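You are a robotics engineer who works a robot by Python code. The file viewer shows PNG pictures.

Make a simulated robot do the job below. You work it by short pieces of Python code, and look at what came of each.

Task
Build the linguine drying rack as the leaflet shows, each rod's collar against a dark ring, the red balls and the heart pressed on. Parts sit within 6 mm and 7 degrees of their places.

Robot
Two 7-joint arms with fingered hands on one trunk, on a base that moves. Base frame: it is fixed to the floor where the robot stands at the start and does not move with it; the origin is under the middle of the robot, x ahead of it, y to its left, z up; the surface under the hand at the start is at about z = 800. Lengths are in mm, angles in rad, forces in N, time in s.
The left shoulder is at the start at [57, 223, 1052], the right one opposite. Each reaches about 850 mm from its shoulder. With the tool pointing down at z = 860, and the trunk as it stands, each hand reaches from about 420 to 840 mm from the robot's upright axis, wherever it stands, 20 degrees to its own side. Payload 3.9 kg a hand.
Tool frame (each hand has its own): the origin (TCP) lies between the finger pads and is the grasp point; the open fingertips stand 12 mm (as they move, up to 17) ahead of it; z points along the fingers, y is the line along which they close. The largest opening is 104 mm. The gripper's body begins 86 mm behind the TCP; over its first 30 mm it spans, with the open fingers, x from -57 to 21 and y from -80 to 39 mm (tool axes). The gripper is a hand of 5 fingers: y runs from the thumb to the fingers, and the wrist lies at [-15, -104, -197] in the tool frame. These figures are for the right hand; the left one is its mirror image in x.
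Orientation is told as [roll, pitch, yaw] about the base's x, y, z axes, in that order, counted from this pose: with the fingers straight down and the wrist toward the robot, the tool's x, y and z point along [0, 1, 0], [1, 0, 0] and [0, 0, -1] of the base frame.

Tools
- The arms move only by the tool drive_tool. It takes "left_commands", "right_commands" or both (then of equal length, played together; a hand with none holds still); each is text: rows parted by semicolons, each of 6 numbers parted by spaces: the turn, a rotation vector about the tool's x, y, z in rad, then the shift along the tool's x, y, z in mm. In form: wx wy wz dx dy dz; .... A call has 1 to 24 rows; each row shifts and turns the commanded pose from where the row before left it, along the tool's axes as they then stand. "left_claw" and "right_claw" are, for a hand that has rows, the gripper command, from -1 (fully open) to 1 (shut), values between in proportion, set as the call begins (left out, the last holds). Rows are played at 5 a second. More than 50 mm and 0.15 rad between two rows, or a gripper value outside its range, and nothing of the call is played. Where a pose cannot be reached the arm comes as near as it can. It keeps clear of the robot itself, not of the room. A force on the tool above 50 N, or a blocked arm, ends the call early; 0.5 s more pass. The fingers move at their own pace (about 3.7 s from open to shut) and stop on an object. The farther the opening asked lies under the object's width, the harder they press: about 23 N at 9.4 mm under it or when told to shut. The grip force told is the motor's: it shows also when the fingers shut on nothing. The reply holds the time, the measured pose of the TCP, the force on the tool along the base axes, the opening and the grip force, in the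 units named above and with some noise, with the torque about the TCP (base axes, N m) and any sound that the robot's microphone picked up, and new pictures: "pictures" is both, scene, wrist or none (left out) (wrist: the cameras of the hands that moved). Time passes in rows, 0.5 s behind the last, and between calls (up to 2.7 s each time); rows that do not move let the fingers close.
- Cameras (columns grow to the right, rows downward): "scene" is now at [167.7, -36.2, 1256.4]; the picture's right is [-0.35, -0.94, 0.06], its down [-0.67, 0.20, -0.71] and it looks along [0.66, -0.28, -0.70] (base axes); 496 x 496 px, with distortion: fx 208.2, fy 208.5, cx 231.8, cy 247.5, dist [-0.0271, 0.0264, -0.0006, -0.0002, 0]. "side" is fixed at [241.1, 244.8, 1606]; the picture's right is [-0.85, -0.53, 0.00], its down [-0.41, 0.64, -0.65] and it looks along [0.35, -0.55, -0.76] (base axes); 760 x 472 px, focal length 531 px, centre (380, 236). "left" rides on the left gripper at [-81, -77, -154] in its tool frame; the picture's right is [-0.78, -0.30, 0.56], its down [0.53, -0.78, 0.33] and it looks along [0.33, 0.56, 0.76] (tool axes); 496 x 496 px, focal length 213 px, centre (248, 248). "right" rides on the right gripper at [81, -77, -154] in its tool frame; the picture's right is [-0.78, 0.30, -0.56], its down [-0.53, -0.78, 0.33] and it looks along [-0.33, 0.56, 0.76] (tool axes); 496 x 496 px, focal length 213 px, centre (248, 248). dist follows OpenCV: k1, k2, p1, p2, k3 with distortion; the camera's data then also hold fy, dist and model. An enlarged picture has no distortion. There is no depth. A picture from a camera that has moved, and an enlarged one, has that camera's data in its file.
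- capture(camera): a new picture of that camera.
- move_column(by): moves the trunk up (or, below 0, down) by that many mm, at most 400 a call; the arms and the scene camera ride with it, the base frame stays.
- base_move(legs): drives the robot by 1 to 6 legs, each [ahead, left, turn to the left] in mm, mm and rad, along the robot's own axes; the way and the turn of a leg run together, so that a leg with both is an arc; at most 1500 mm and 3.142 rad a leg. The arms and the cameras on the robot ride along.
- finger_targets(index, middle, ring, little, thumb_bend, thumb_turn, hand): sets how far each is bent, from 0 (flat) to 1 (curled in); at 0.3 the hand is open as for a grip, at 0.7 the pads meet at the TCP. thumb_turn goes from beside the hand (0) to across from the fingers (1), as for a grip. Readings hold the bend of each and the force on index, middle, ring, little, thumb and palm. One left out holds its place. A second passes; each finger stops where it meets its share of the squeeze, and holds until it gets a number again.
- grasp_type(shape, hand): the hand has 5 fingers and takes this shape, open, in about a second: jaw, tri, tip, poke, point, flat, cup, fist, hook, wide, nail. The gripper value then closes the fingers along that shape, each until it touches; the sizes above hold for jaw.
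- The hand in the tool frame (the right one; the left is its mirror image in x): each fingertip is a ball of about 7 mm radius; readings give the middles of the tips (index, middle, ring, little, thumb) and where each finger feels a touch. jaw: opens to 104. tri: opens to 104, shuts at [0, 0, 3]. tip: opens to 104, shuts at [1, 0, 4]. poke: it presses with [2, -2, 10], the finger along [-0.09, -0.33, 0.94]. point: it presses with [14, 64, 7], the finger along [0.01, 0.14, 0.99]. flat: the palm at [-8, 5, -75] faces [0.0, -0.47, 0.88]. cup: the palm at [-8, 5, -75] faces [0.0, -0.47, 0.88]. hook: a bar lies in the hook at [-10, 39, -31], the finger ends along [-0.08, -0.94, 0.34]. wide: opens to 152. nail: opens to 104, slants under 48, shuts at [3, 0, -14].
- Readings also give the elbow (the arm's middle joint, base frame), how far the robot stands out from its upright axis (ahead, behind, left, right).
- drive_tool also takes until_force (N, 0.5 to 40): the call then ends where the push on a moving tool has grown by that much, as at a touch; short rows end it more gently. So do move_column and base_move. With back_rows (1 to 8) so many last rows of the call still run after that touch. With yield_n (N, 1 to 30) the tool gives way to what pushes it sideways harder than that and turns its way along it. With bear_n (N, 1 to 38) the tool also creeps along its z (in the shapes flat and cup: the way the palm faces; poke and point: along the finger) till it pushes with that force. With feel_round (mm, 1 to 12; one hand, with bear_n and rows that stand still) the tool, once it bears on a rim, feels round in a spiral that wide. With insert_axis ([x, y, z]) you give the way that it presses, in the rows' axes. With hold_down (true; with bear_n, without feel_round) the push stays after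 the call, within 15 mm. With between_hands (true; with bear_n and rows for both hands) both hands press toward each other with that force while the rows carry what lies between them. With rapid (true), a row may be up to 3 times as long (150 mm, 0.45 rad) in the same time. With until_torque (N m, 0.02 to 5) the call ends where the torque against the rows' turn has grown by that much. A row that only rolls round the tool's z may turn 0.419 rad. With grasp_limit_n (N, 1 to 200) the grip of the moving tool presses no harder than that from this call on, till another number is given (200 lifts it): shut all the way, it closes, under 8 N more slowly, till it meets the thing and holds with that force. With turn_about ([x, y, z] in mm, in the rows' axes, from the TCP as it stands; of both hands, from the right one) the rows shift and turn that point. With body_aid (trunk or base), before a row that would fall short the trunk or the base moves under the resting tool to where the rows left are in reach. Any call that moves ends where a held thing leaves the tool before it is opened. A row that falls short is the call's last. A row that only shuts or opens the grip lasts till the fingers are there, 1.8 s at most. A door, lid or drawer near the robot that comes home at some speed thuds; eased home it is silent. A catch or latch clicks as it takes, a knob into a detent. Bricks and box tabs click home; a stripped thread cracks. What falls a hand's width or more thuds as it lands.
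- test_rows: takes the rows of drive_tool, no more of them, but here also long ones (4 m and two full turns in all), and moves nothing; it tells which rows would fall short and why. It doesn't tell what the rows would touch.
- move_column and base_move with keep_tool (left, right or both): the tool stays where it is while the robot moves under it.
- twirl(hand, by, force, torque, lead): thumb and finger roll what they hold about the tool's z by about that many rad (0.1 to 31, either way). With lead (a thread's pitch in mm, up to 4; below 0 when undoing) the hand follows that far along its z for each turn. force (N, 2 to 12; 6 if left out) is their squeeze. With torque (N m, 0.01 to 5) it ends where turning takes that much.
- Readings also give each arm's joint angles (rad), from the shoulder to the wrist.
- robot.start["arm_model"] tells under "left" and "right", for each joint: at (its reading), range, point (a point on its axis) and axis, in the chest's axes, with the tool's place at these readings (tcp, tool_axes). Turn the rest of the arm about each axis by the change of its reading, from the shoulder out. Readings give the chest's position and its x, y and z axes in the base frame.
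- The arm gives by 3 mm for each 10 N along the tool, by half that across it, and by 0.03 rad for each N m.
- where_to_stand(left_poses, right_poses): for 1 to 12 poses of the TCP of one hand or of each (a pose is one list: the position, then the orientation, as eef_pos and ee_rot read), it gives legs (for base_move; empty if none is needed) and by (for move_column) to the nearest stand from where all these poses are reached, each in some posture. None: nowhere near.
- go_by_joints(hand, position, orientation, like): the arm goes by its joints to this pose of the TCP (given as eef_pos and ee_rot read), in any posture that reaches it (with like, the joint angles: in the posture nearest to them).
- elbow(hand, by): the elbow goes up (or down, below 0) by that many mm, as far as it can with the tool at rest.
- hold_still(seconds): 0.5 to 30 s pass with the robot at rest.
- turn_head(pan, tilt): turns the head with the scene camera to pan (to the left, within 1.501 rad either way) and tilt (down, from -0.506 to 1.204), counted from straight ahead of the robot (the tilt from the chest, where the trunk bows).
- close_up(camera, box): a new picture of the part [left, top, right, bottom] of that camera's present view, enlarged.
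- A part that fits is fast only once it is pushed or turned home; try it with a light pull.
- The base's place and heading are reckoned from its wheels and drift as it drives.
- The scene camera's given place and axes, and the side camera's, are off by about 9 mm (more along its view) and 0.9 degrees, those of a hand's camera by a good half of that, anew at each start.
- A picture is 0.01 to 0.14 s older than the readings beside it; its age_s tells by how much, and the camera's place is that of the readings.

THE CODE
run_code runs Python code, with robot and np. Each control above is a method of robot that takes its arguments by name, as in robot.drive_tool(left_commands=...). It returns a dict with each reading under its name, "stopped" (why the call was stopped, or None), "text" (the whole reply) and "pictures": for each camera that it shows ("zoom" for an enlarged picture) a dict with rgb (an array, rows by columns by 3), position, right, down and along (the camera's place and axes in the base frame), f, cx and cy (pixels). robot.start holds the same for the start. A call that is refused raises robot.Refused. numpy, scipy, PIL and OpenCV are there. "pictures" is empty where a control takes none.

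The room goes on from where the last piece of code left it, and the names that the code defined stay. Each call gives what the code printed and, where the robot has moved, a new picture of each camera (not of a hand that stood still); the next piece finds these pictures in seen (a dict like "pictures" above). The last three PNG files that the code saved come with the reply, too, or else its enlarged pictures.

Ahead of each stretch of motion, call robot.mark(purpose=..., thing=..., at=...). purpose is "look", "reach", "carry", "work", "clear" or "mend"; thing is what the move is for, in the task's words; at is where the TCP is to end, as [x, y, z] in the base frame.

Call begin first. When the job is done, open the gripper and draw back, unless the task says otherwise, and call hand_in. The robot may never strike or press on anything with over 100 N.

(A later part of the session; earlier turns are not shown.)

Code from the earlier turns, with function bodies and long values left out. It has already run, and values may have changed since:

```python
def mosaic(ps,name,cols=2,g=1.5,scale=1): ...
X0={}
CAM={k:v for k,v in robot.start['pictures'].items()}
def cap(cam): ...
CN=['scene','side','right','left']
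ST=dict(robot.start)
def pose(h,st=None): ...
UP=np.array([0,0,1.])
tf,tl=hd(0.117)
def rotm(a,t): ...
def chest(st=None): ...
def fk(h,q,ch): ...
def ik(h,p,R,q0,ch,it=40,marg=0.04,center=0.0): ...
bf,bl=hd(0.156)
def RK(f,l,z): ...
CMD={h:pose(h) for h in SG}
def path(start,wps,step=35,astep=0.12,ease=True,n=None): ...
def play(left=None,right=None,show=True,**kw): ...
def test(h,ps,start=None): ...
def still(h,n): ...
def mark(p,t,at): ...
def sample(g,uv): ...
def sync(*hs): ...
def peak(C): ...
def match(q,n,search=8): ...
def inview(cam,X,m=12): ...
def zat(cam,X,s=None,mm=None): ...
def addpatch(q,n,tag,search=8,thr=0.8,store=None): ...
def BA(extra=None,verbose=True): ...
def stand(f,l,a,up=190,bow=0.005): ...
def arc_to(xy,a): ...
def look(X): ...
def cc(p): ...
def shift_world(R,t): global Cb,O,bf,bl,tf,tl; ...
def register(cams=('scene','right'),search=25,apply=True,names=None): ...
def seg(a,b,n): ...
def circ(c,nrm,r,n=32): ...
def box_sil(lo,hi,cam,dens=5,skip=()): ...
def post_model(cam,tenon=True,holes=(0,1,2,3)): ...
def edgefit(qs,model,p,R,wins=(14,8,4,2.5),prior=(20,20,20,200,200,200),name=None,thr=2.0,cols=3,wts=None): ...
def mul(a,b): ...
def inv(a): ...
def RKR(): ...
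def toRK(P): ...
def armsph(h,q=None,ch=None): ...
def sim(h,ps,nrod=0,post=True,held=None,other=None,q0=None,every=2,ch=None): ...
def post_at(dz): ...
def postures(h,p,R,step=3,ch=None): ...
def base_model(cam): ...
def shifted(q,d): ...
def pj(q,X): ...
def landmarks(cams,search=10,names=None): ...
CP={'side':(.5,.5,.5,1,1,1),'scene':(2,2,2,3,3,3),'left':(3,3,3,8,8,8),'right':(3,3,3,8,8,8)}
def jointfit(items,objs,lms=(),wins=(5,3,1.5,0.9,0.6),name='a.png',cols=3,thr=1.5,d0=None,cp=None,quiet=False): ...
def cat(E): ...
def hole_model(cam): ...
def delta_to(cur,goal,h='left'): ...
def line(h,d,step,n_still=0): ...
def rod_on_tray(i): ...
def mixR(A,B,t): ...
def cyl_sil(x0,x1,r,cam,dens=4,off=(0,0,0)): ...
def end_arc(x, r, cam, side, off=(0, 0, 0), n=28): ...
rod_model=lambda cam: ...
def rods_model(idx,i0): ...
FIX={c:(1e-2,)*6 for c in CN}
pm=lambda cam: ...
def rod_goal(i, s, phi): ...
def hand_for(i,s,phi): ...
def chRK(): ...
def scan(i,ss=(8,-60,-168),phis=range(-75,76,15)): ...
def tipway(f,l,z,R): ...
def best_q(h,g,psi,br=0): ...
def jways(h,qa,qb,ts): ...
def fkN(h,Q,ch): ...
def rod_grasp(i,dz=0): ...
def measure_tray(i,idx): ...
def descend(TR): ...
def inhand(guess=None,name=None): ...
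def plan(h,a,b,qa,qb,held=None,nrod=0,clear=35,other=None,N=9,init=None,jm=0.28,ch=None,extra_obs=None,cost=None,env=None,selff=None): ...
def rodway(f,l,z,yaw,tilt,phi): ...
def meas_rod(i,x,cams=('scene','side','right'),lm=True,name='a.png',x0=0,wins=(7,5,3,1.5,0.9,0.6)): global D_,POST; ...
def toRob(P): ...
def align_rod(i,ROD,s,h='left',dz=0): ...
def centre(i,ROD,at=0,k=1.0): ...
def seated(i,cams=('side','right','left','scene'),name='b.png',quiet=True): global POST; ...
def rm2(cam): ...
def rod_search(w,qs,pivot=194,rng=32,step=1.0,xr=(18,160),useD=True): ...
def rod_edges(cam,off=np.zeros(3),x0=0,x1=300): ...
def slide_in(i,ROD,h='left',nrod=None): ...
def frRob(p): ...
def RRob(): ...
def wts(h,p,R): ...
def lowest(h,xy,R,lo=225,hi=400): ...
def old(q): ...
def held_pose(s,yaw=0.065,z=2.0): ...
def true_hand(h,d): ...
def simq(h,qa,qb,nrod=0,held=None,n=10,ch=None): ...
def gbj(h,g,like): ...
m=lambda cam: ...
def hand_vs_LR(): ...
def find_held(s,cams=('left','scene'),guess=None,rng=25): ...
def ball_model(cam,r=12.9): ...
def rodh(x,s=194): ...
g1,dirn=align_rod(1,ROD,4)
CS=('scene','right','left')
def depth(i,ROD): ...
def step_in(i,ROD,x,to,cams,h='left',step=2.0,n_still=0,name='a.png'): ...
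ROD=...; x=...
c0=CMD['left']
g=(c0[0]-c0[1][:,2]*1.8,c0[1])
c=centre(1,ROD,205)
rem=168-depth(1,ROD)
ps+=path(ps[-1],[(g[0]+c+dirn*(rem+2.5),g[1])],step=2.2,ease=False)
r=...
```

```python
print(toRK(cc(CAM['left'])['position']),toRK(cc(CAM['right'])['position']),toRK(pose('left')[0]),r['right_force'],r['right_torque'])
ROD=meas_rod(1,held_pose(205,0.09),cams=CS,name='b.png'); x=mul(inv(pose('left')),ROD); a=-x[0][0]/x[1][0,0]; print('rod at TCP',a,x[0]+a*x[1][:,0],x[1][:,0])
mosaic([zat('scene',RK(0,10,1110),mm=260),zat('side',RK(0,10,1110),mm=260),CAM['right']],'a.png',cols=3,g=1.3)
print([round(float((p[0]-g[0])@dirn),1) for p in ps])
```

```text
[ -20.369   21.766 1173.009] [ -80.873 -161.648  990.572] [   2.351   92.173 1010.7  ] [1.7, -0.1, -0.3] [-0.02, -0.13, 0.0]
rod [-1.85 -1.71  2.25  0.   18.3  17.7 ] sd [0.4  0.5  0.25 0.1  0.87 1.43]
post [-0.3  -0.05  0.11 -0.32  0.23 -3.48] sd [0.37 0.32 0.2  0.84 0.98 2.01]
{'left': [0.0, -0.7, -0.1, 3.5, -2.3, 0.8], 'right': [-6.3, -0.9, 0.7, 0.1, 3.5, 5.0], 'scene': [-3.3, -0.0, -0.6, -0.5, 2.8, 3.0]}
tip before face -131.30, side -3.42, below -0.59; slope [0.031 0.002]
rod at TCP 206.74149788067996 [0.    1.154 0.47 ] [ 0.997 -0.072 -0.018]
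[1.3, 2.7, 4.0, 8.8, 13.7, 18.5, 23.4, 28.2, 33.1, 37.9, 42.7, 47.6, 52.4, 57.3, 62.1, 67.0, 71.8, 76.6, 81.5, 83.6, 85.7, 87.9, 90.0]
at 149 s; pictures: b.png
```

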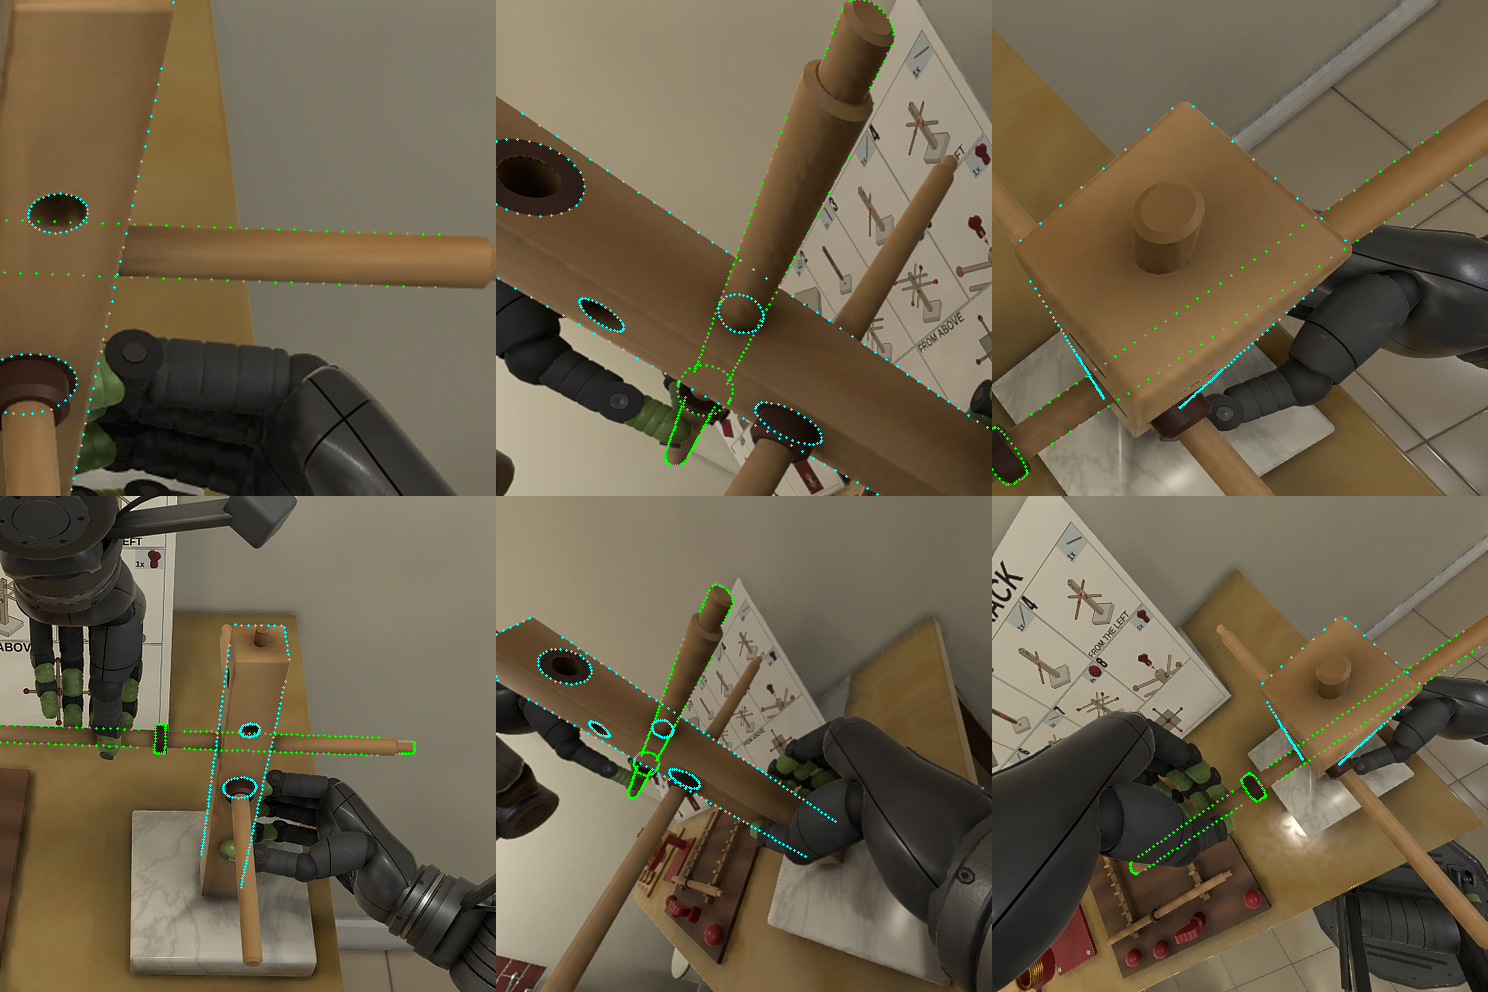

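```python
g=CMD['left']; c=centre(1,ROD,207); rem=168-depth(1,ROD); print(c,rem)
ps=path(g,[(g[0]+c+dirn*2,g[1])],step=2,ease=False); ps+=path(ps[-1],[(g[0]+c+dirn*(rem-6),g[1])],step=5,ease=False); ps+=path(ps[-1],[(g[0]+c+dirn*(rem+2),g[1])],step=2.2,ease=False)
r=play(left=ps,until_force=4); seated(1,cams=('scene','right'))
```

```text
[-2.938 -0.468 -0.08 ] 36.696022120169346
t 152.1 stopped: stopped in row 12 (left hand): the force on the tool changed by as much as was asked; the commanded pose now lies on the row's line, as far along as the tool got {'left_touch': [[-6.4, 6.9, 4.3], [10.2, 4.8, 3.8], [26.5, 2.3, 2.3], None, [-0.1, -6.3, 4.2]], 'right_touch': [[6.5, 14.0, 4.2], [-10.5, 13.7, 4.1], [-27.0, 14.5, 0.2], [-42.3, 14.1, -12.0], [1.1, -18.1, 3.2]], "left joints allow a turn about the tool's z of": [4.189, -2.094], 'stopped in row 12 (left hand)': "the force on the tool changed by as much as was asked; the commanded pose now lies on the row's line, as far along as the tool got"}
  left pos [ 606.1 -390.7 1010.4] rpy [-0.048  0.352  0.048] err [ 1.7  1.8 -0.3] [ 0.003  0.    -0.001] F [-1.0, 1.5, 0.8] T [-0.01, -0.02, -0.02] w 5.0 gf 9.6 ff [4.7, 2.8, 1.8, 0.1, 10.3, 0.0]
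    q [0.913, 1.025, -0.857, 2.199, 1.072, -1.796, 1.475] elbow [527.8, -83.3, 1148.5] chest [138.0, -441.2, 1251.1]
rod 2 gap [0.51 0.72 0.38] slope [ 0.004 -0.002] post [ -0.095  -0.112 830.069] [-0.002  0.006  0.003]
at 152 s; pictures: scene, left, side, b.png
```

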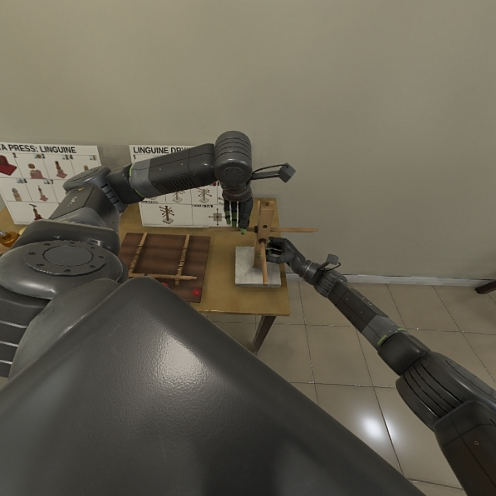

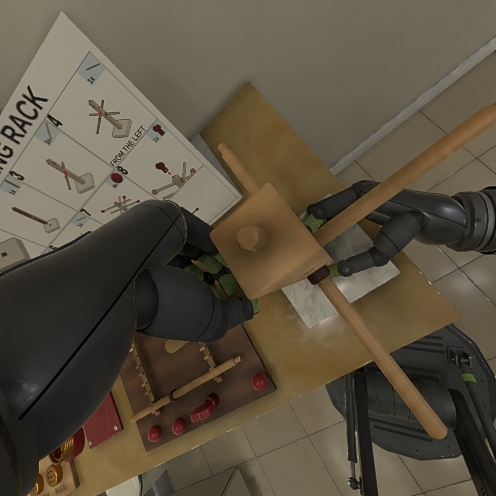

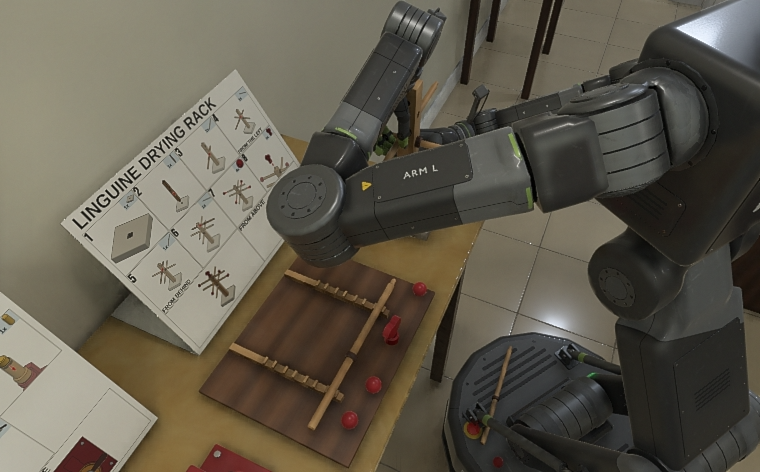

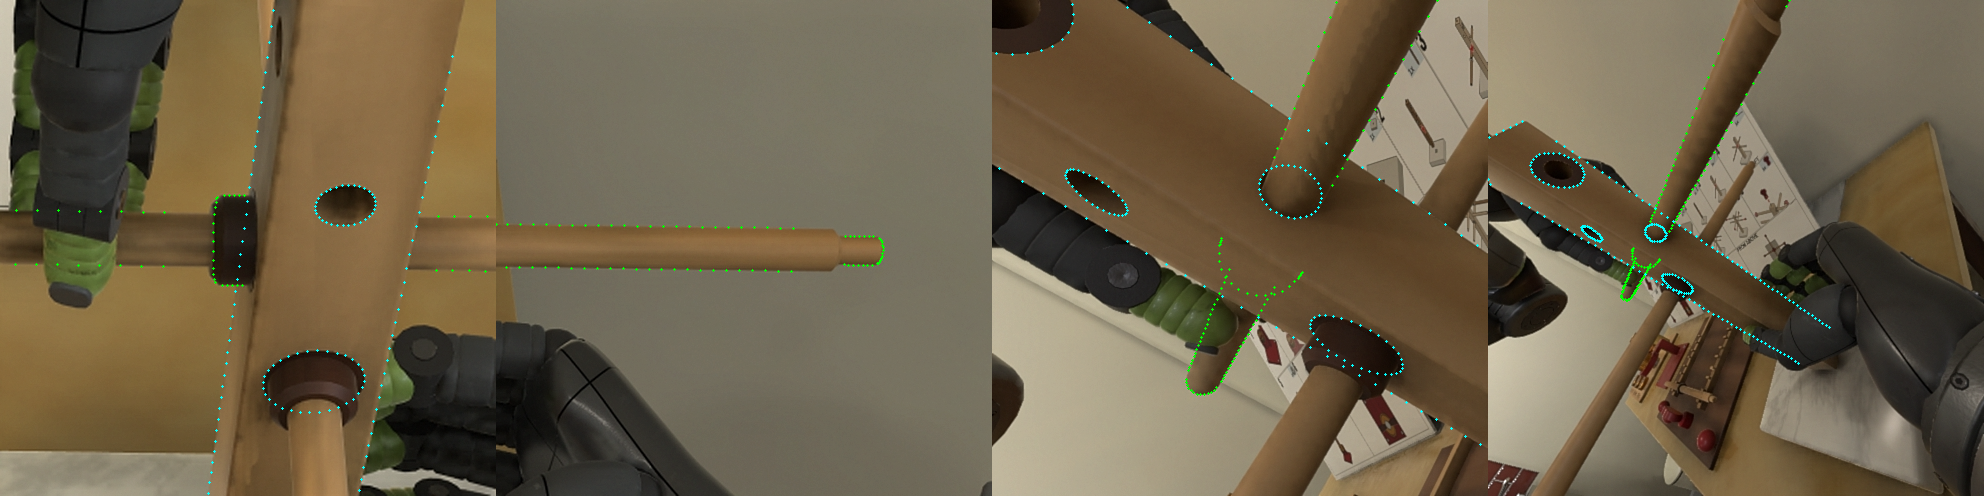

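```python
print({k:toRK(v).round(1).tolist() for k,v in X0.items()}); print(CP,FIX)
mosaic([cap(c) for c in CN],'a.png',cols=2,g=1.2)
```

```text
{'ball1': [-93.7, 464.8, 819.6], 'ball2': [-103.8, 398.7, 819.6], 'ball3': [-101.2, 255.8, 819.6], 'ball4': [-106.4, 197.5, 820.0], 'ring2': [111.7, 295.9, 853.6], 'ring1': [96.5, 326.6, 838.0], 'hole4': [109.3, 236.1, 853.5], 'hole3': [94.2, 266.6, 838.0], 'bh_nl': [-11.8, 11.3, 830.4], 'bh_nr': [-10.7, -10.7, 830.4], 'bh_fr': [11.4, -10.4, 830.4], 'bh_fl': [11.4, 11.4, 830.4], 'tray_nr': [-131.5, 185.8, 807.1], 'tray_nl': [-118.9, 523.2, 807.1], 'rod1tip': [-56.9, 198.9, 827.5], 'rod1end': [-52.9, 500.9, 838.1], 'rod2end': [-15.0, 499.7, 839.2], 'rod3end': [23.1, 497.9, 837.0], 'rod4end': [57.6, 493.1, 843.9], 'rod4tip': [55.8, 193.9, 827.2], 'col1': [-52.5, 371.7, 834.8], 'col4': [59.0, 366.8, 834.8], 'lf_tr': [329.2, 40.0, 1066.5], 'lf_br': [186.4, 36.9, 800.6], 'lf_tl': [321.8, 458.5, 1069.7], 'floor1': [-297.8, -64.6, 0.1], 'floor2': [-303.5, -398.4, -0.0], 'floor3': [-631.3, -59.2, 0.1], 'floor4': [-636.6, -393.3, 0.3], 'floor5': [-308.7, -732.1, -0.0], 'floor6': [-291.8, 269.0, -0.0], 'floor7': [24.3, -425.8, 0.0], 'floor8': [26.1, -741.8, 0.0], 'pA': [319.4, 140.2, 1042.9], 'pB': [323.6, 411.5, 1041.9], 'pC': [203.0, 138.9, 843.5], 'pD': [207.6, 346.8, 845.4], 'pE': [254.7, 83.2, 934.7], 'pF': [318.9, 275.1, 1038.0], 'pG': [236.3, 401.7, 892.4], 'pH': [236.4, 197.1, 898.7], 'pHole': [0.0, 0.0, 829.8]}
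{'side': (0.5, 0.5, 0.5, 1, 1, 1), 'scene': (2, 2, 2, 3, 3, 3), 'left': (3, 3, 3, 8, 8, 8), 'right': (3, 3, 3, 8, 8, 8)} {'scene': (0.01, 0.01, 0.01, 0.01, 0.01, 0.01), 'side': (0.01, 0.01, 0.01, 0.01, 0.01, 0.01), 'right': (0.01, 0.01, 0.01, 0.01, 0.01, 0.01), 'left': (0.01, 0.01, 0.01, 0.01, 0.01, 0.01)}
at 152 s; pictures: a.png
```

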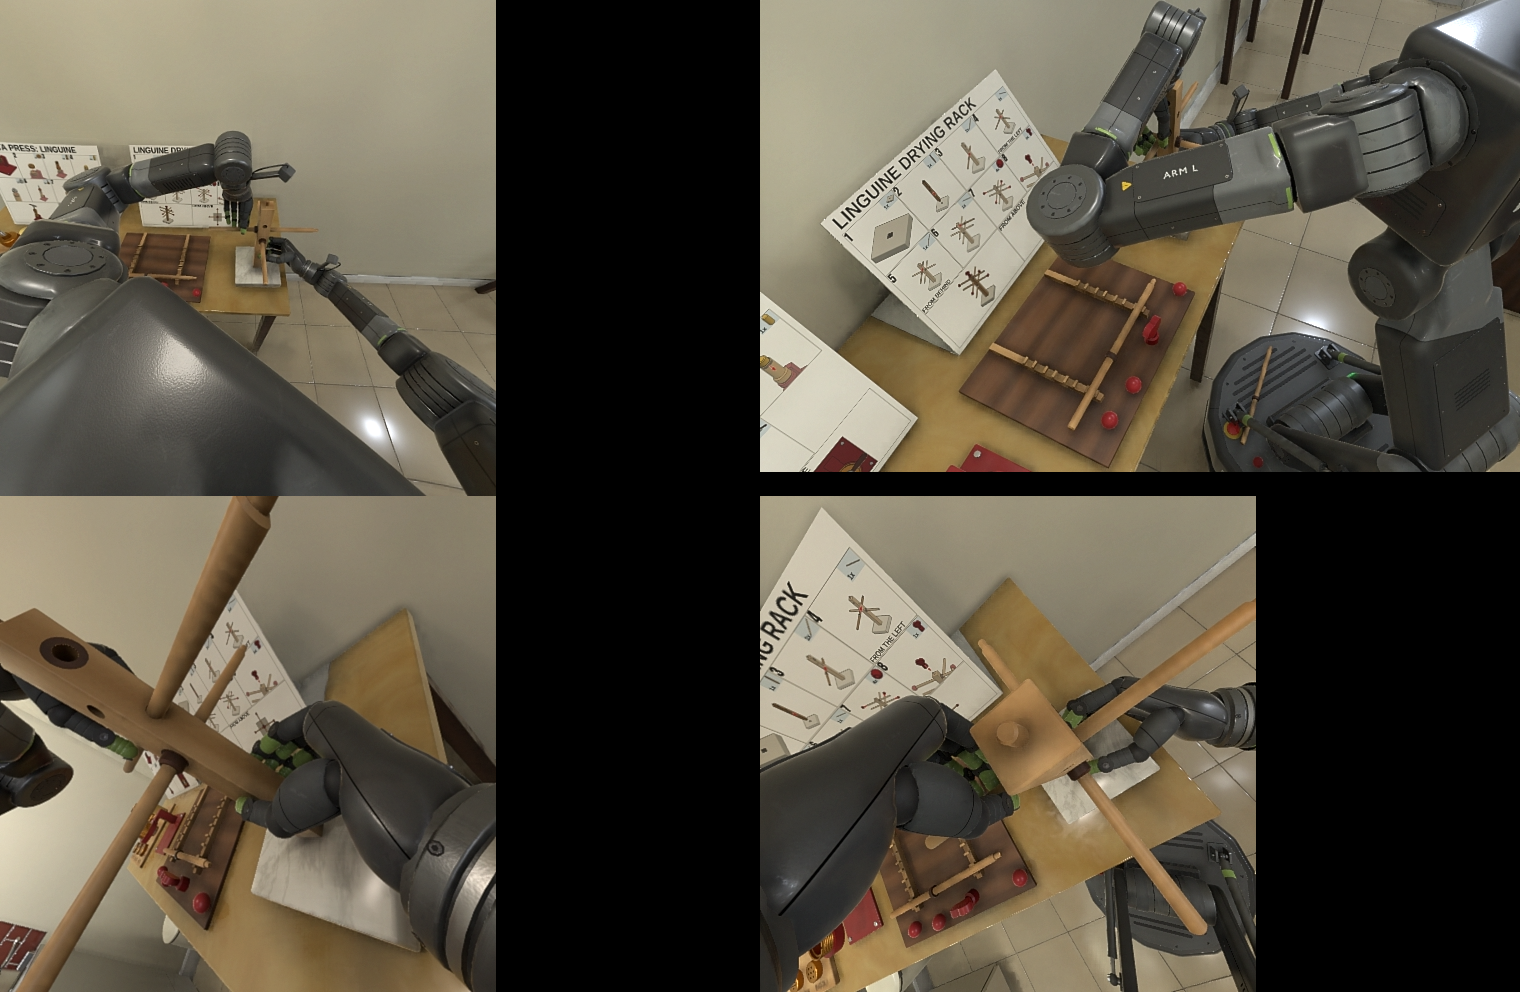

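```python
RIN=held_pose(198,0.11)
scan(2,ss=(11,-60,-168),phis=range(-30,46,15))
g=rod_grasp(0,40); g=(g[0]+tl*4,g[1]); print(toRK(g[0])); postures('left',*g)
p,R=pose('left'); print(toRK(p), RKR().T@R)
postures('left',p-R[:,2]*50+bl*25,R)
```

```text
-30 1.1 psi48 [ 1.4  0.4 -0.8  0.6  1.  -1.8 -1. ] | 2.9 psi102 [ 1.7  0.7 -1.8  1.1  1.9 -1.4 -0.6] | 1.3 psi72 [ 1.3  0.8 -1.1  1.6  1.5 -1.7 -0.2]
-15 1.8 psi54 [ 1.3  0.6 -0.8  0.8  1.3 -1.6 -0.9] | 2.9 psi78 [ 1.4  0.8 -1.3  1.3  1.7 -1.4 -0.6] | 1.0 psi54 [ 0.9  0.8 -0.6  1.8  1.3 -1.7 -0.3]
0 1.8 psi36 [ 1.1  0.6 -0.4  0.9  1.3 -1.6 -1. ] | 3.0 psi59 [ 1.   0.9 -0.7  1.4  1.6 -1.4 -0.7] | 1.0 psi36 [ 0.6  0.6 -0.2  1.9  1.3 -1.7 -0.5]
15 1.8 psi24 [ 0.9  0.6 -0.1  1.   1.3 -1.6 -1.1] | 3.2 psi48 [ 0.8  0.8 -0.4  1.4  1.6 -1.4 -0.9] | 1.0 psi18 [ 0.5  0.4  0.2  1.9  1.2 -1.8 -0.7]
30 1.7 psi24 [ 0.8  0.6 -0.   1.   1.6 -1.5 -1.2] | 3.0 psi48 [ 0.6  0.8 -0.2  1.4  1.8 -1.2 -1.1] | 1.1 psi6 [ 0.4  0.3  0.4  1.9  1.3 -1.7 -0.8]
45 0.8 psi0 [ 0.8  0.4  0.4  0.9  1.4 -1.6 -1.4] | 2.3 psi36 [ 0.5  0.7  0.   1.4  1.9 -1.2 -1.3] | 1.4 psi24 [ 0.2  0.5  0.3  1.9  1.7 -1.3 -1. ]
[-52.473 397.46  869.803]
-30 [ 0.44 -0.13  1.79  2.29  0.22 -1.85 -1.19] 0.16 | [-2.92  1.85  1.95] -0.06 [-213.  142.  953.]
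-12 [ 0.17 -0.17  1.59  2.29  0.39 -1.76 -0.9 ] 0.22 | [-2.75  1.76  2.24] 0.11 [-287.  181.  929.]
6 [-0.11 -0.15  1.4   2.29  0.53 -1.62 -0.64] 0.22 | [-2.61  1.62  2.5 ] 0.22 [-354.  236.  925.]
24 [-0.38 -0.07  1.22  2.29  0.64 -1.46 -0.39] 0.22 | [-2.51  1.46  2.75] 0.22 [-408.  301.  943.]
42 [-0.63  0.04  1.06  2.29  0.7  -1.28 -0.15] 0.22 | [-2.45  1.28  2.99] 0.02 [-443.  371.  981.]
60 [-0.86  0.19  0.93  2.29  0.71 -1.09  0.09] 0.22 | [-2.43  1.09 -3.05] -0.05 [-457.  438. 1034.]
78 [-1.08  0.36  0.84  2.29  0.67 -0.9   0.36] 0.07 | [-2.47  0.9  -2.78] 0.07 [-447.  496. 1098.]
96 [-1.3   0.55  0.79  2.29  0.54 -0.73  0.7 ] -0.15 | [-2.6   0.73 -2.45] -0.15 [-415.  539. 1166.]
114 [-1.55  0.75  0.79  2.29  0.3  -0.6   1.13] -0.40 | [-2.84  0.6  -2.01] -0.40 [-364.  563. 1232.]
132 [-1.85  0.94  0.87  2.29 -0.04 -0.56  1.67] -0.70 | [ 3.1   0.56 -1.47] -0.70 [-298.  566. 1289.]
150 [-2.29  1.09  1.09  2.29 -0.37 -0.62  2.19] -1.14 | [ 2.78  0.62 -0.95] -1.14 [-225.  547. 1332.]
[   1.424   54.947 1010.4  ] [[ 0.095  0.933 -0.348]
 [ 0.994 -0.105 -0.009]
 [-0.045 -0.345 -0.938]]
-30 [ 0.76 -0.31  0.45  2.17 -0.79 -2.3  -0.4 ] -0.29 | [2.35 2.3  2.74] -0.29 [-174.   34. 1035.]
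-12 [ 0.67 -0.06  0.27  2.17 -0.41 -2.47 -0.06] -0.46 | [2.73 2.47 3.08] -0.46 [-140.  105. 1005.]
6 [ 0.62  0.21  0.11  2.17  0.09 -2.51  0.41] -0.51 | [-3.05  2.51 -2.73] -0.51 [-106.  181. 1000.]
24 [ 0.61  0.47 -0.06  2.17  0.56 -2.42  0.85] -0.41 | [-2.58  2.42 -2.29] -0.41 [ -75.  256. 1022.]
42 [ 0.66  0.74 -0.25  2.17  0.89 -2.23  1.14] -0.22 | [-2.25  2.23 -2.  ] -0.22 [ -50.  322. 1067.]
60 [ 0.82  0.99 -0.54  2.17  1.11 -1.98  1.32] 0.02 | [-2.03  1.98 -1.82] 0.02 [ -34.  373. 1132.]
78 [ 1.22  1.18 -1.06  2.17  1.27 -1.72  1.43] 0.29 | [-1.87  1.72 -1.71] 0.29 [ -28.  403. 1210.]
96 [ 1.95  1.2  -1.91  2.17  1.4  -1.44  1.5 ] 0.34 | [-1.74  1.44 -1.64] 0.34 [ -32.  410. 1294.]
114 [ 2.44  1.04 -2.52  2.17  1.52 -1.15  1.53] 0.05 | [-1.62  1.15 -1.61] 0.05 [ -47.  393. 1375.]
132 [ 2.64  0.8  -2.84  2.17  1.65 -0.87  1.53] -0.27 | [-1.49  0.87 -1.62] -0.27 [ -70.  353. 1445.]
150 [ 2.7   0.53 -3.05  2.17  1.84 -0.58  1.45] -0.48 | [-1.31  0.58 -1.69] -0.48 [-101.  295. 1497.]
at 152 s; pictures: none, as the robot has not moved
```

```python
sync('left'); p,R=pose('left')
a=(p-R[:,2]*24+bl*8,R); g=rod_grasp(0,40); g=(g[0]+tl*4,g[1])
qa=ik('left',*a,ST['left_joint angles'],chest())[0]
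W,Q=plan('left',a,g,qa,best_q('left',g,35),nrod=2,clear=35)
ps=path(CMD['left'],[a],step=12,ease=False)+path(a,W,step=35,astep=0.12)
sim('left',ps,nrod=2); test('left',ps)
```

```text
plan cost 4.5, lack of room 0.4, joint margin 0.18, length 434
0 [   4.   58. 1018.] [ 0.95  1.04 -0.87  2.19  1.1  -1.8   1.46] m0.21  [(-3, 'rod2', 10), (25, 'post', 16), (43, 'rod1', 6)]
2 [  10.   63. 1033.] [ 1.01  1.06 -0.89  2.18  1.15 -1.79  1.45] m0.21  [(8, 'rod2', 10), (32, 'post', 6), (56, 'rod1', 6)]
4 [  28.   98. 1060.] [ 0.97  1.3  -0.81  2.19  1.31 -1.56  1.28] m0.32  [(36, 'rod2', 10), (68, 'post', 6), (99, 'self', 0)]
6 [  34.  162. 1053.] [ 0.83  1.64 -0.81  2.17  1.52 -1.18  1.01] m0.34  [(35, 'rod2', 10), (99, 'self', 0), (130, 'post', 6)]
8 [  29.  217. 1021.] [ 0.76  1.9  -1.02  2.19  1.63 -0.78  0.77] m0.33  [(54, 'rod2', 6), (99, 'self', 0), (165, 'tray', 8)]
10 [ 16. 269. 984.] [ 0.73  2.03 -1.25  2.21  1.57 -0.51  0.69] m0.30  [(99, 'self', 0), (101, 'rod2', 6), (129, 'tray', 8)]
12 [  1. 318. 945.] [ 0.76  2.09 -1.51  2.23  1.14 -0.31  0.96] m0.28  [(92, 'tray', 8), (99, 'self', 0), (102, 'heart', 10)]
14 [-13. 369. 909.] [ 1.07  2.15 -1.9   2.22  0.66 -0.33  1.2 ] m0.30  [(59, 'tray', 7), (79, 'heart', 10), (94, 'table', 7)]
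16 [-45. 395. 876.] [ 1.43  2.28 -2.28  2.28  0.23 -0.54  1.34] m0.23  [(27, 'tray', 10), (62, 'table', 10), (68, 'heart', 10)]
17 [-52. 397. 870.] [ 1.47  2.31 -2.33  2.29  0.15 -0.58  1.37] m0.22  [(21, 'tray', 10), (56, 'table', 10), (68, 'heart', 10)]
every row is in reach
at 152 s; pictures: scene, side
```

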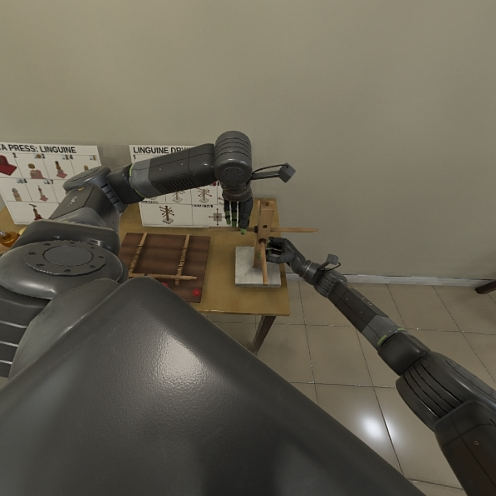

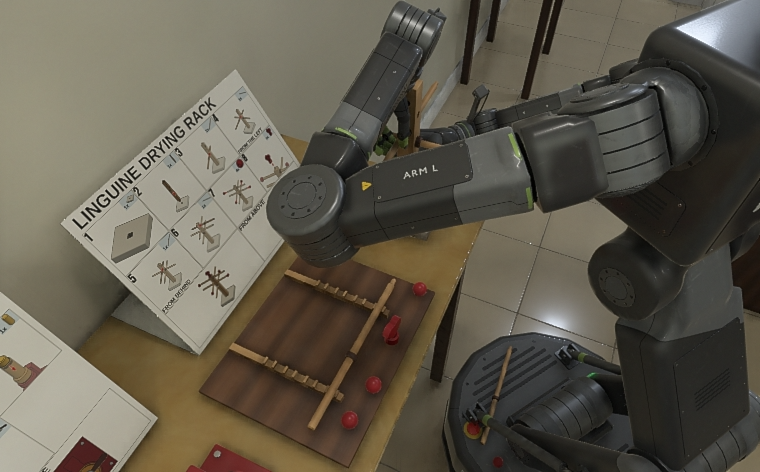

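```python
a=(p-R[:,2]*22+bl*30+UP*12,R); qa=ik('left',*a,ST['left_joint angles'],chest())[0]; print(qa)
qb=best_q('left',g,40); print(qb); simq('left',qa,qb,nrod=2,n=12); print(Q[::4].round(2))
```

```text
[ 0.945  1.123 -0.786  2.216  1.182 -1.81   1.417]
[-0.599  0.026  1.076  2.291  0.691 -1.299 -0.181]
0.0 [   9.   85. 1043.] [(16, 'rod2', 6), (52, 'post', 16), (80, 'rod1', 6)]
0.1 [  -1.   53. 1044.] [(12, 'rod2', 7), (17, 'post', 11), (56, 'rod1', 6)]
0.2 [  -8.   28. 1045.] [(-7, 'post', 6), (10, 'rod2', 7), (46, 'rod1', 6)]
0.2 [ -11.   11. 1046.] [(-19, 'post', 6), (11, 'rod2', 8), (43, 'rod1', 7)]
0.3 [  -8.    4. 1045.] [(-17, 'post', 7), (11, 'rod2', 7), (39, 'rod1', 8)]
0.4 [   1.    7. 1040.] [(-17, 'post', 6), (10, 'rod2', 7), (34, 'rod1', 8)]
0.5 [  13.   23. 1028.] [(-4, 'post', 6), (-1, 'rod2', 10), (30, 'rod1', 7)]
0.6 [  27.   53. 1008.] [(-1, 'rod2', 10), (22, 'post', 6), (34, 'rod1', 6)]
0.7 [ 37.  96. 981.] [(-11, 'rod2', 14), (66, 'post', 6), (69, 'rod1', 6)]
0.8 [ 38. 154. 949.] [(25, 'rod2', 14), (95, 'tray', 8), (99, 'self', 0)]
0.8 [ 26. 226. 915.] [(63, 'tray', 8), (78, 'rod2', 16), (84, 'self', 1)]
0.9 [ -3. 308. 886.] [(37, 'tray', 10), (61, 'heart', 14), (65, 'self', 1)]
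1.0 [-52. 398. 870.] [(21, 'tray', 10), (45, 'self', 1), (56, 'table', 10)]
[[ 0.96  1.04 -0.82  2.18  1.13 -1.83  1.44]
 [ 0.57  1.17 -0.29  2.19  1.23 -1.72  1.17]
 [ 0.15  1.13  0.19  2.17  1.28 -1.72  0.95]
 [-0.13  0.99  0.53  2.18  1.25 -1.73  0.74]
 [-0.31  0.82  0.74  2.2   1.19 -1.72  0.54]
 [-0.43  0.65  0.88  2.21  1.1  -1.69  0.35]
 [-0.52  0.47  0.98  2.23  0.99 -1.6   0.16]
 [-0.57  0.3   1.06  2.22  0.89 -1.48 -0.03]
 [-0.53 -0.01  1.12  2.3   0.67 -1.35 -0.25]]
at 152 s; pictures: none, as the robot has not moved
```

```python
for k in (12,16):
    print(k,toRK(fk('left',Q[k],chest())[0])); simq('left',qa,Q[k],nrod=2,n=8)
m=fk('left',Q[12],chest())[:2]; ps2=path(m,W[3:],step=35); sim('left',ps2,nrod=2,q0=Q[12])
```

```text
12 [  33.14   195.747 1035.973]
0.0 [   9.   85. 1043.] [(16, 'rod2', 6), (52, 'post', 16), (80, 'rod1', 6)]
0.1 [   7.   84. 1043.] [(15, 'rod2', 7), (50, 'post', 11), (79, 'rod1', 6)]
0.2 [   7.   87. 1043.] [(15, 'rod2', 7), (52, 'post', 11), (80, 'rod1', 6)]
0.4 [   9.   94. 1043.] [(15, 'rod2', 7), (59, 'post', 11), (86, 'rod1', 6)]
0.5 [  13.  105. 1042.] [(17, 'rod2', 10), (71, 'post', 11), (95, 'rod1', 6)]
0.6 [  18.  121. 1041.] [(16, 'rod2', 10), (87, 'post', 11), (99, 'self', 0)]
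0.8 [  23.  142. 1039.] [(15, 'rod2', 10), (99, 'self', 0), (108, 'post', 6)]
0.9 [  28.  167. 1037.] [(22, 'rod2', 10), (99, 'self', 0), (134, 'post', 6)]
1.0 [  33.  196. 1036.] [(44, 'rod2', 6), (99, 'self', 0), (163, 'post', 6)]
16 [  23.258  238.371 1005.347]
0.0 [   9.   85. 1043.] [(16, 'rod2', 6), (52, 'post', 16), (80, 'rod1', 6)]
0.1 [   4.   79. 1043.] [(13, 'rod2', 7), (43, 'post', 11), (74, 'rod1', 6)]
0.2 [   3.   78. 1042.] [(10, 'rod2', 7), (41, 'post', 11), (72, 'rod1', 6)]
0.4 [   4.   85. 1039.] [(9, 'rod2', 7), (47, 'post', 11), (76, 'rod1', 6)]
0.5 [   8.   99. 1035.] [(8, 'rod2', 7), (61, 'post', 11), (85, 'rod1', 6)]
0.6 [  13.  121. 1028.] [(3, 'rod2', 10), (85, 'post', 11), (99, 'self', 0)]
0.8 [  19.  152. 1020.] [(-1, 'rod2', 10), (99, 'self', 0), (116, 'post', 11)]
0.9 [  23.  191. 1012.] [(29, 'rod2', 6), (99, 'self', 0), (154, 'tray', 2)]
1.0 [  23.  238. 1005.] [(70, 'rod2', 6), (99, 'self', 0), (149, 'tray', 8)]
0 [  30.  209. 1026.] [-0.22  0.96  0.61  2.19  1.25 -1.7   0.69] m0.30  [(49, 'rod2', 6), (99, 'self', 0), (170, 'tray', 8)]
2 [ 18. 263. 988.] [-0.46  0.78  0.83  2.21  1.19 -1.63  0.47] m0.31  [(95, 'rod2', 6), (99, 'self', 0), (133, 'tray', 8)]
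4 [  2. 314. 948.] [-0.62  0.59  0.95  2.23  1.08 -1.5   0.28] m0.28  [(95, 'tray', 8), (99, 'self', 0), (105, 'heart', 10)]
6 [-12. 367. 910.] [-0.72  0.41  1.01  2.21  0.97 -1.35  0.1 ] m0.30  [(60, 'tray', 7), (80, 'heart', 10), (95, 'table', 7)]
8 [-45. 395. 876.] [-0.77  0.18  0.99  2.28  0.75 -1.19  0.01] m0.23  [(27, 'tray', 10), (62, 'table', 10), (68, 'heart', 10)]
9 [-52. 397. 870.] [-0.77  0.12  0.98  2.3   0.71 -1.16 -0.01] m0.22  [(21, 'tray', 10), (56, 'table', 10), (68, 'heart', 10)]
at 152 s; pictures: none, as the robot has not moved
```

```python
a=(a[0]+UP*6,a[1])
mark('clear','second rod',a[0])
r=play(left=still('left',3)+path(CMD['left'],[(p-R[:,2]*18+bl*4,R),a],step=16),left_claw=0.55)
mark('reach','third rod',g[0]-UP*40)
if not r['stopped']:
    m=(m[0]+UP*6,m[1]); r=gbj('left',m,Q[12])
if not r['stopped']:
    r=play(left=path(CMD['left'],W[3:],step=35))
for c in CN: cap(c)
TR=measure_tray(0,[0])
```

```text
t 155.2 stopped: None {'right_touch': [[6.9, 13.4, 5.0], [-10.9, 13.7, 3.9], [-26.9, 13.8, -0.4], [-42.2, 13.5, -12.1], [1.8, -17.9, 2.8]], "left joints allow a turn about the tool's z of": [4.014, -2.094]}
  left pos [ 609.7 -360.8 1048.4] rpy [-0.048  0.352  0.048] err [ 0.8 -1.1 -0.6] [0. 0. 0.] F [-0.6, 0.7, 0.3] T [0.0, 0.01, -0.01] w 22.6 gf 0.1 ff [0.1, 0.0, 0.0, 0.1, 0.1, 0.1]
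    q [0.949, 1.127, -0.771, 2.225, 1.196, -1.822, 1.422] elbow [516.2, -54.1, 1173.0] chest [138.1, -441.3, 1251.1]
t 158.1 stopped: None {'right_touch': [[4.7, 13.9, 4.1], [-11.0, 13.7, 3.9], [-26.8, 13.8, -0.1], [-42.6, 14.2, -12.0], [0.1, -18.5, 3.2]]}
  left pos [ 614.3 -246.9 1042.9] rpy [-0.324  0.306 -0.184] err [-0.7 -0.3  0.9] [-0.004 -0.003 -0.003] F [0.2, 0.5, 0.8] T [0.01, 0.01, 0.02] w 22.6 gf 0.1 ff [0.0, 0.0, 0.0, 0.0, 0.0, 0.1]
    q [-0.138, 1.007, 0.545, 2.178, 1.279, -1.723, 0.742] elbow [388.9, -4.2, 1088.5] chest [136.9, -438.9, 1251.5]
t 160.5 stopped: None {'right_touch': [[4.9, 15.6, 3.7], [-11.3, 14.2, 3.4], [-26.9, 13.9, 1.0], [-42.8, 14.1, -12.6], [0.0, -18.6, 3.4]], "left joints allow a turn about the tool's z of": [4.014, -4.887]}
  left pos [497.5 -61.5 870.8] rpy [-0.002 -0.003  0.123] err [-1.  -0.4  1. ] [-0.002 -0.003  0.002] F [0.0, 0.1, 0.2] T [0.02, 0.01, -0.01] w 22.6 gf 0.1 ff [0.0, 0.0, 0.1, 0.0, 0.1, 0.0]
    q [-0.756, 0.112, 0.995, 2.295, 0.716, -1.173, -0.03] elbow [100.6, -117.8, 1010.9] chest [135.3, -441.3, 1251.2]
rods [ 3.13  0.59  0.01  0.   -2.33 -5.63] sd [0.32 0.36 0.94 3.   6.46 2.55]
{'left': [0.0, -0.0, -0.0, 0.0, 0.0, 0.0]}
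in hand frame [-0.506  0.376 43.458] [ 0.003 -0.    -0.003]
at 161 s; pictures: scene, left, side, c.png
```

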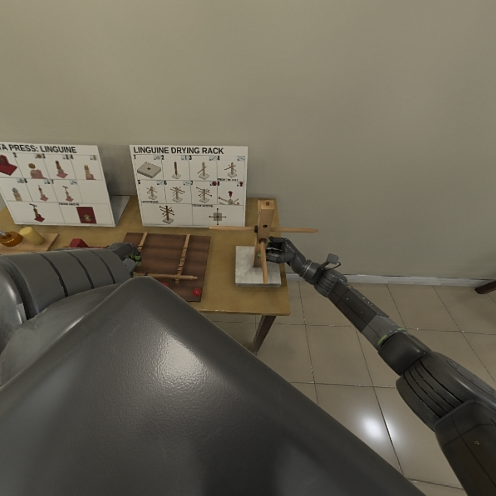

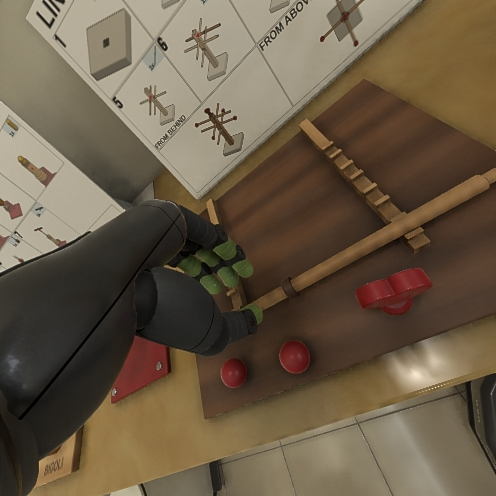

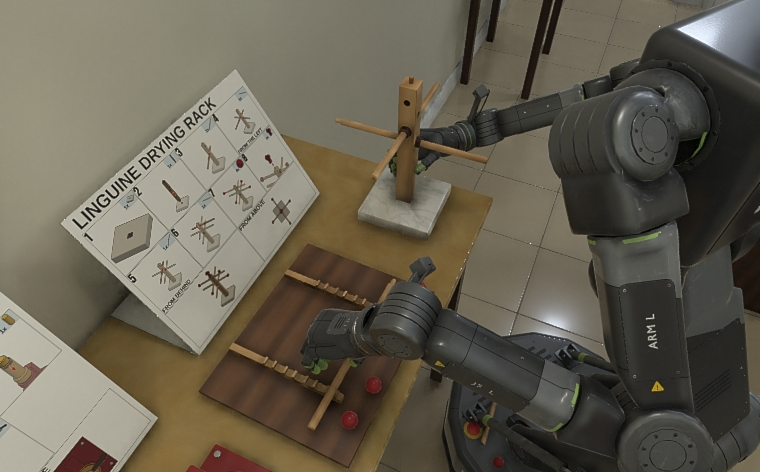

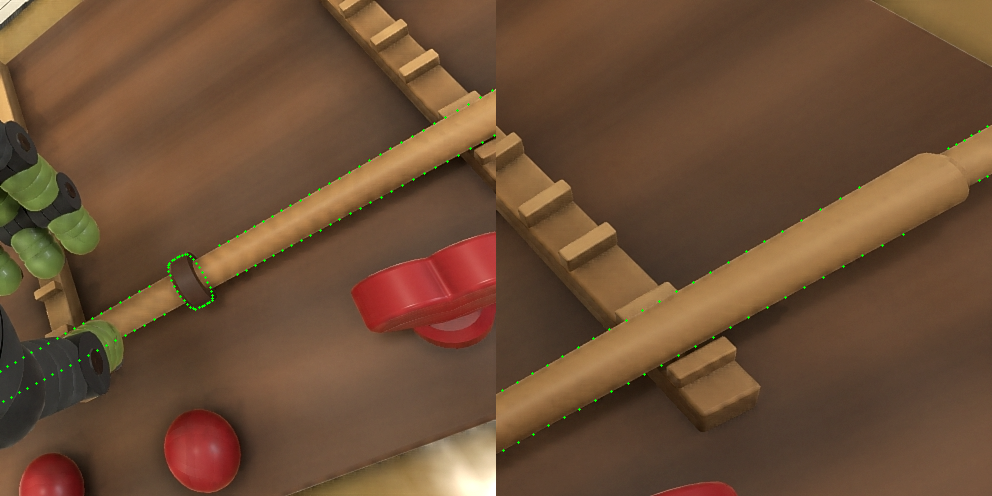

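```python
RIN=(np.array([-198,-0.5,2.2]),np.eye(3))
r=descend(TR)
for c in CN: cap(c)
TR=measure_tray(0,[0])
```

```text
t 163.3 stopped: None {'right_touch': [[4.7, 14.3, 4.0], [-10.7, 14.0, 3.4], [-26.8, 14.2, 0.2], [-43.0, 13.8, -12.3], [0.4, -17.2, 2.5]], "left joints allow a turn about the tool's z of": [5.934, -0.524]}
  left pos [500.5 -58.  829.2] rpy [-0.004 -0.001  0.123] err [ 1.5 -0.4  0.7] [-0.004 -0.001  0.002] F [0.1, -0.5, -0.5] T [-0.02, 0.02, -0.02] w 22.6 gf 0.2 ff [0.0, 0.1, 0.0, 0.0, 0.0, 0.1]
    q [-0.73, 0.082, 0.93, 2.183, 0.677, -1.065, -0.094] elbow [99.9, -131.9, 1000.6] chest [135.3, -441.3, 1251.2]
rods [ 2.38  0.14 -0.73 -0.   -1.52 -7.98] sd [0.3  0.4  0.83 3.   5.92 2.88]
{'left': [0.0, -0.0, 0.0, 0.0, 0.0, 0.0]}
in hand frame [-4.452 -3.808  0.978] [ 0.001  0.002 -0.006]
at 163 s; pictures: scene, left, side, c.png
```

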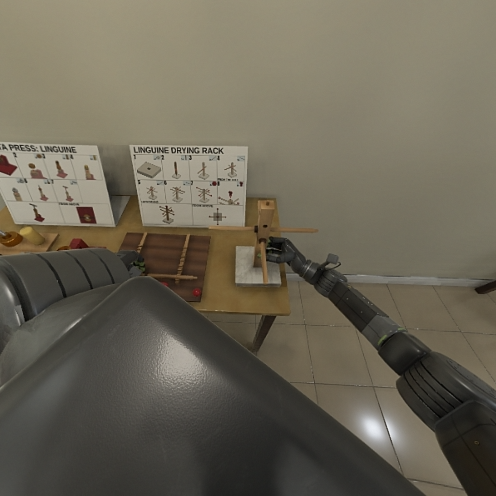

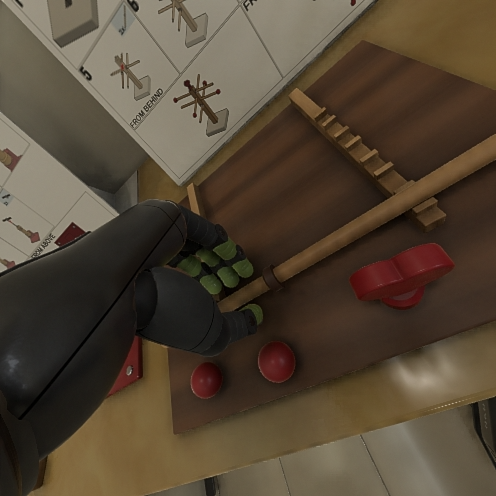

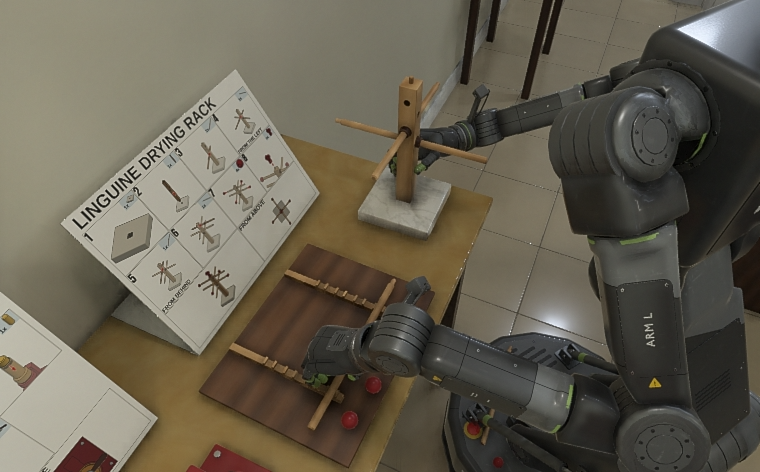

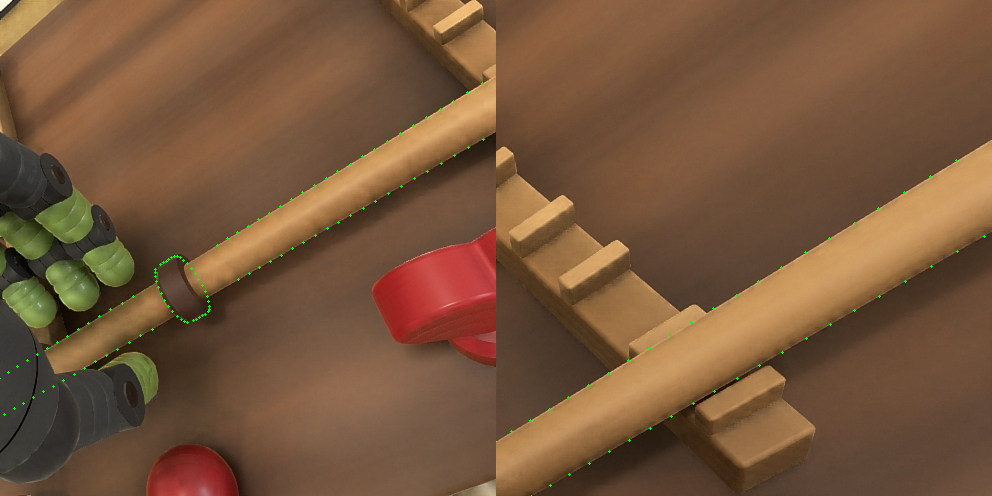

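```python
c=CMD['left']; g=(c[0]+c[1]@[0,-2.6,-0.9],c[1])
r=play(left=[g,g],show=False)
r=play(left=[g]*4,left_claw=1,grasp_limit_n=10); print(r['left_touch'],r['left_fingertips'])
cap('left'); TR=measure_tray(0,[0])
```

```text
t 165.6 stopped: None {'left_mean force': [1.97, -0.51, 0.94], 'left_touch': [[-4.8, 4.0, 3.5], [10.8, 3.9, 4.3], [31.3, 6.4, 3.3], None, [0.0, -7.0, 3.7]], 'right_mean force': [2.29, -1.45, 1.29], 'right_touch': [[4.7, 15.2, 3.8], [-11.2, 13.6, 4.2], [-26.7, 13.3, 0.2], [-42.3, 13.1, -12.2], [0.7, -17.7, 3.0]], "left joints allow a turn about the tool's z of": [5.76, -0.524]}
  left pos [497.9 -59.4 829.2] rpy [-0.002 -0.005  0.118] err [ 1.5 -1.5 -0.2] [-0.001 -0.005 -0.003] F [3.2, -2.4, 1.6] T [0.08, -0.03, -0.15] w 6.9 gf 10.3 ff [4.9, 3.1, 5.7, 0.0, 8.5, 0.0]
    q [-0.737, 0.077, 0.93, 2.19, 0.681, -1.059, -0.099] elbow [99.0, -132.9, 1003.8] chest [135.7, -441.7, 1251.3]
[[-4.8, 4.0, 3.5], [10.8, 3.9, 4.3], [31.3, 6.4, 3.3], None, [0.0, -7.0, 3.7]] [[-5.2, 8.8, 3.8], [11.0, 10.4, 3.7], [27.8, 9.9, 0.7], [41.7, 5.6, -11.8], [0.3, -13.4, 2.8]]
rods [ 2.74 -1.43 -3.54 -0.   -2.08 -4.64] sd [0.33 0.4  0.82 3.   6.16 3.09]
{'left': [0.0, 0.0, 0.0, 0.0, -0.0, 0.0]}
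in hand frame [-3.033 -1.952 -1.743] [ 0.005 -0.    -0.007]
at 166 s; pictures: scene, left, side, c.png
```

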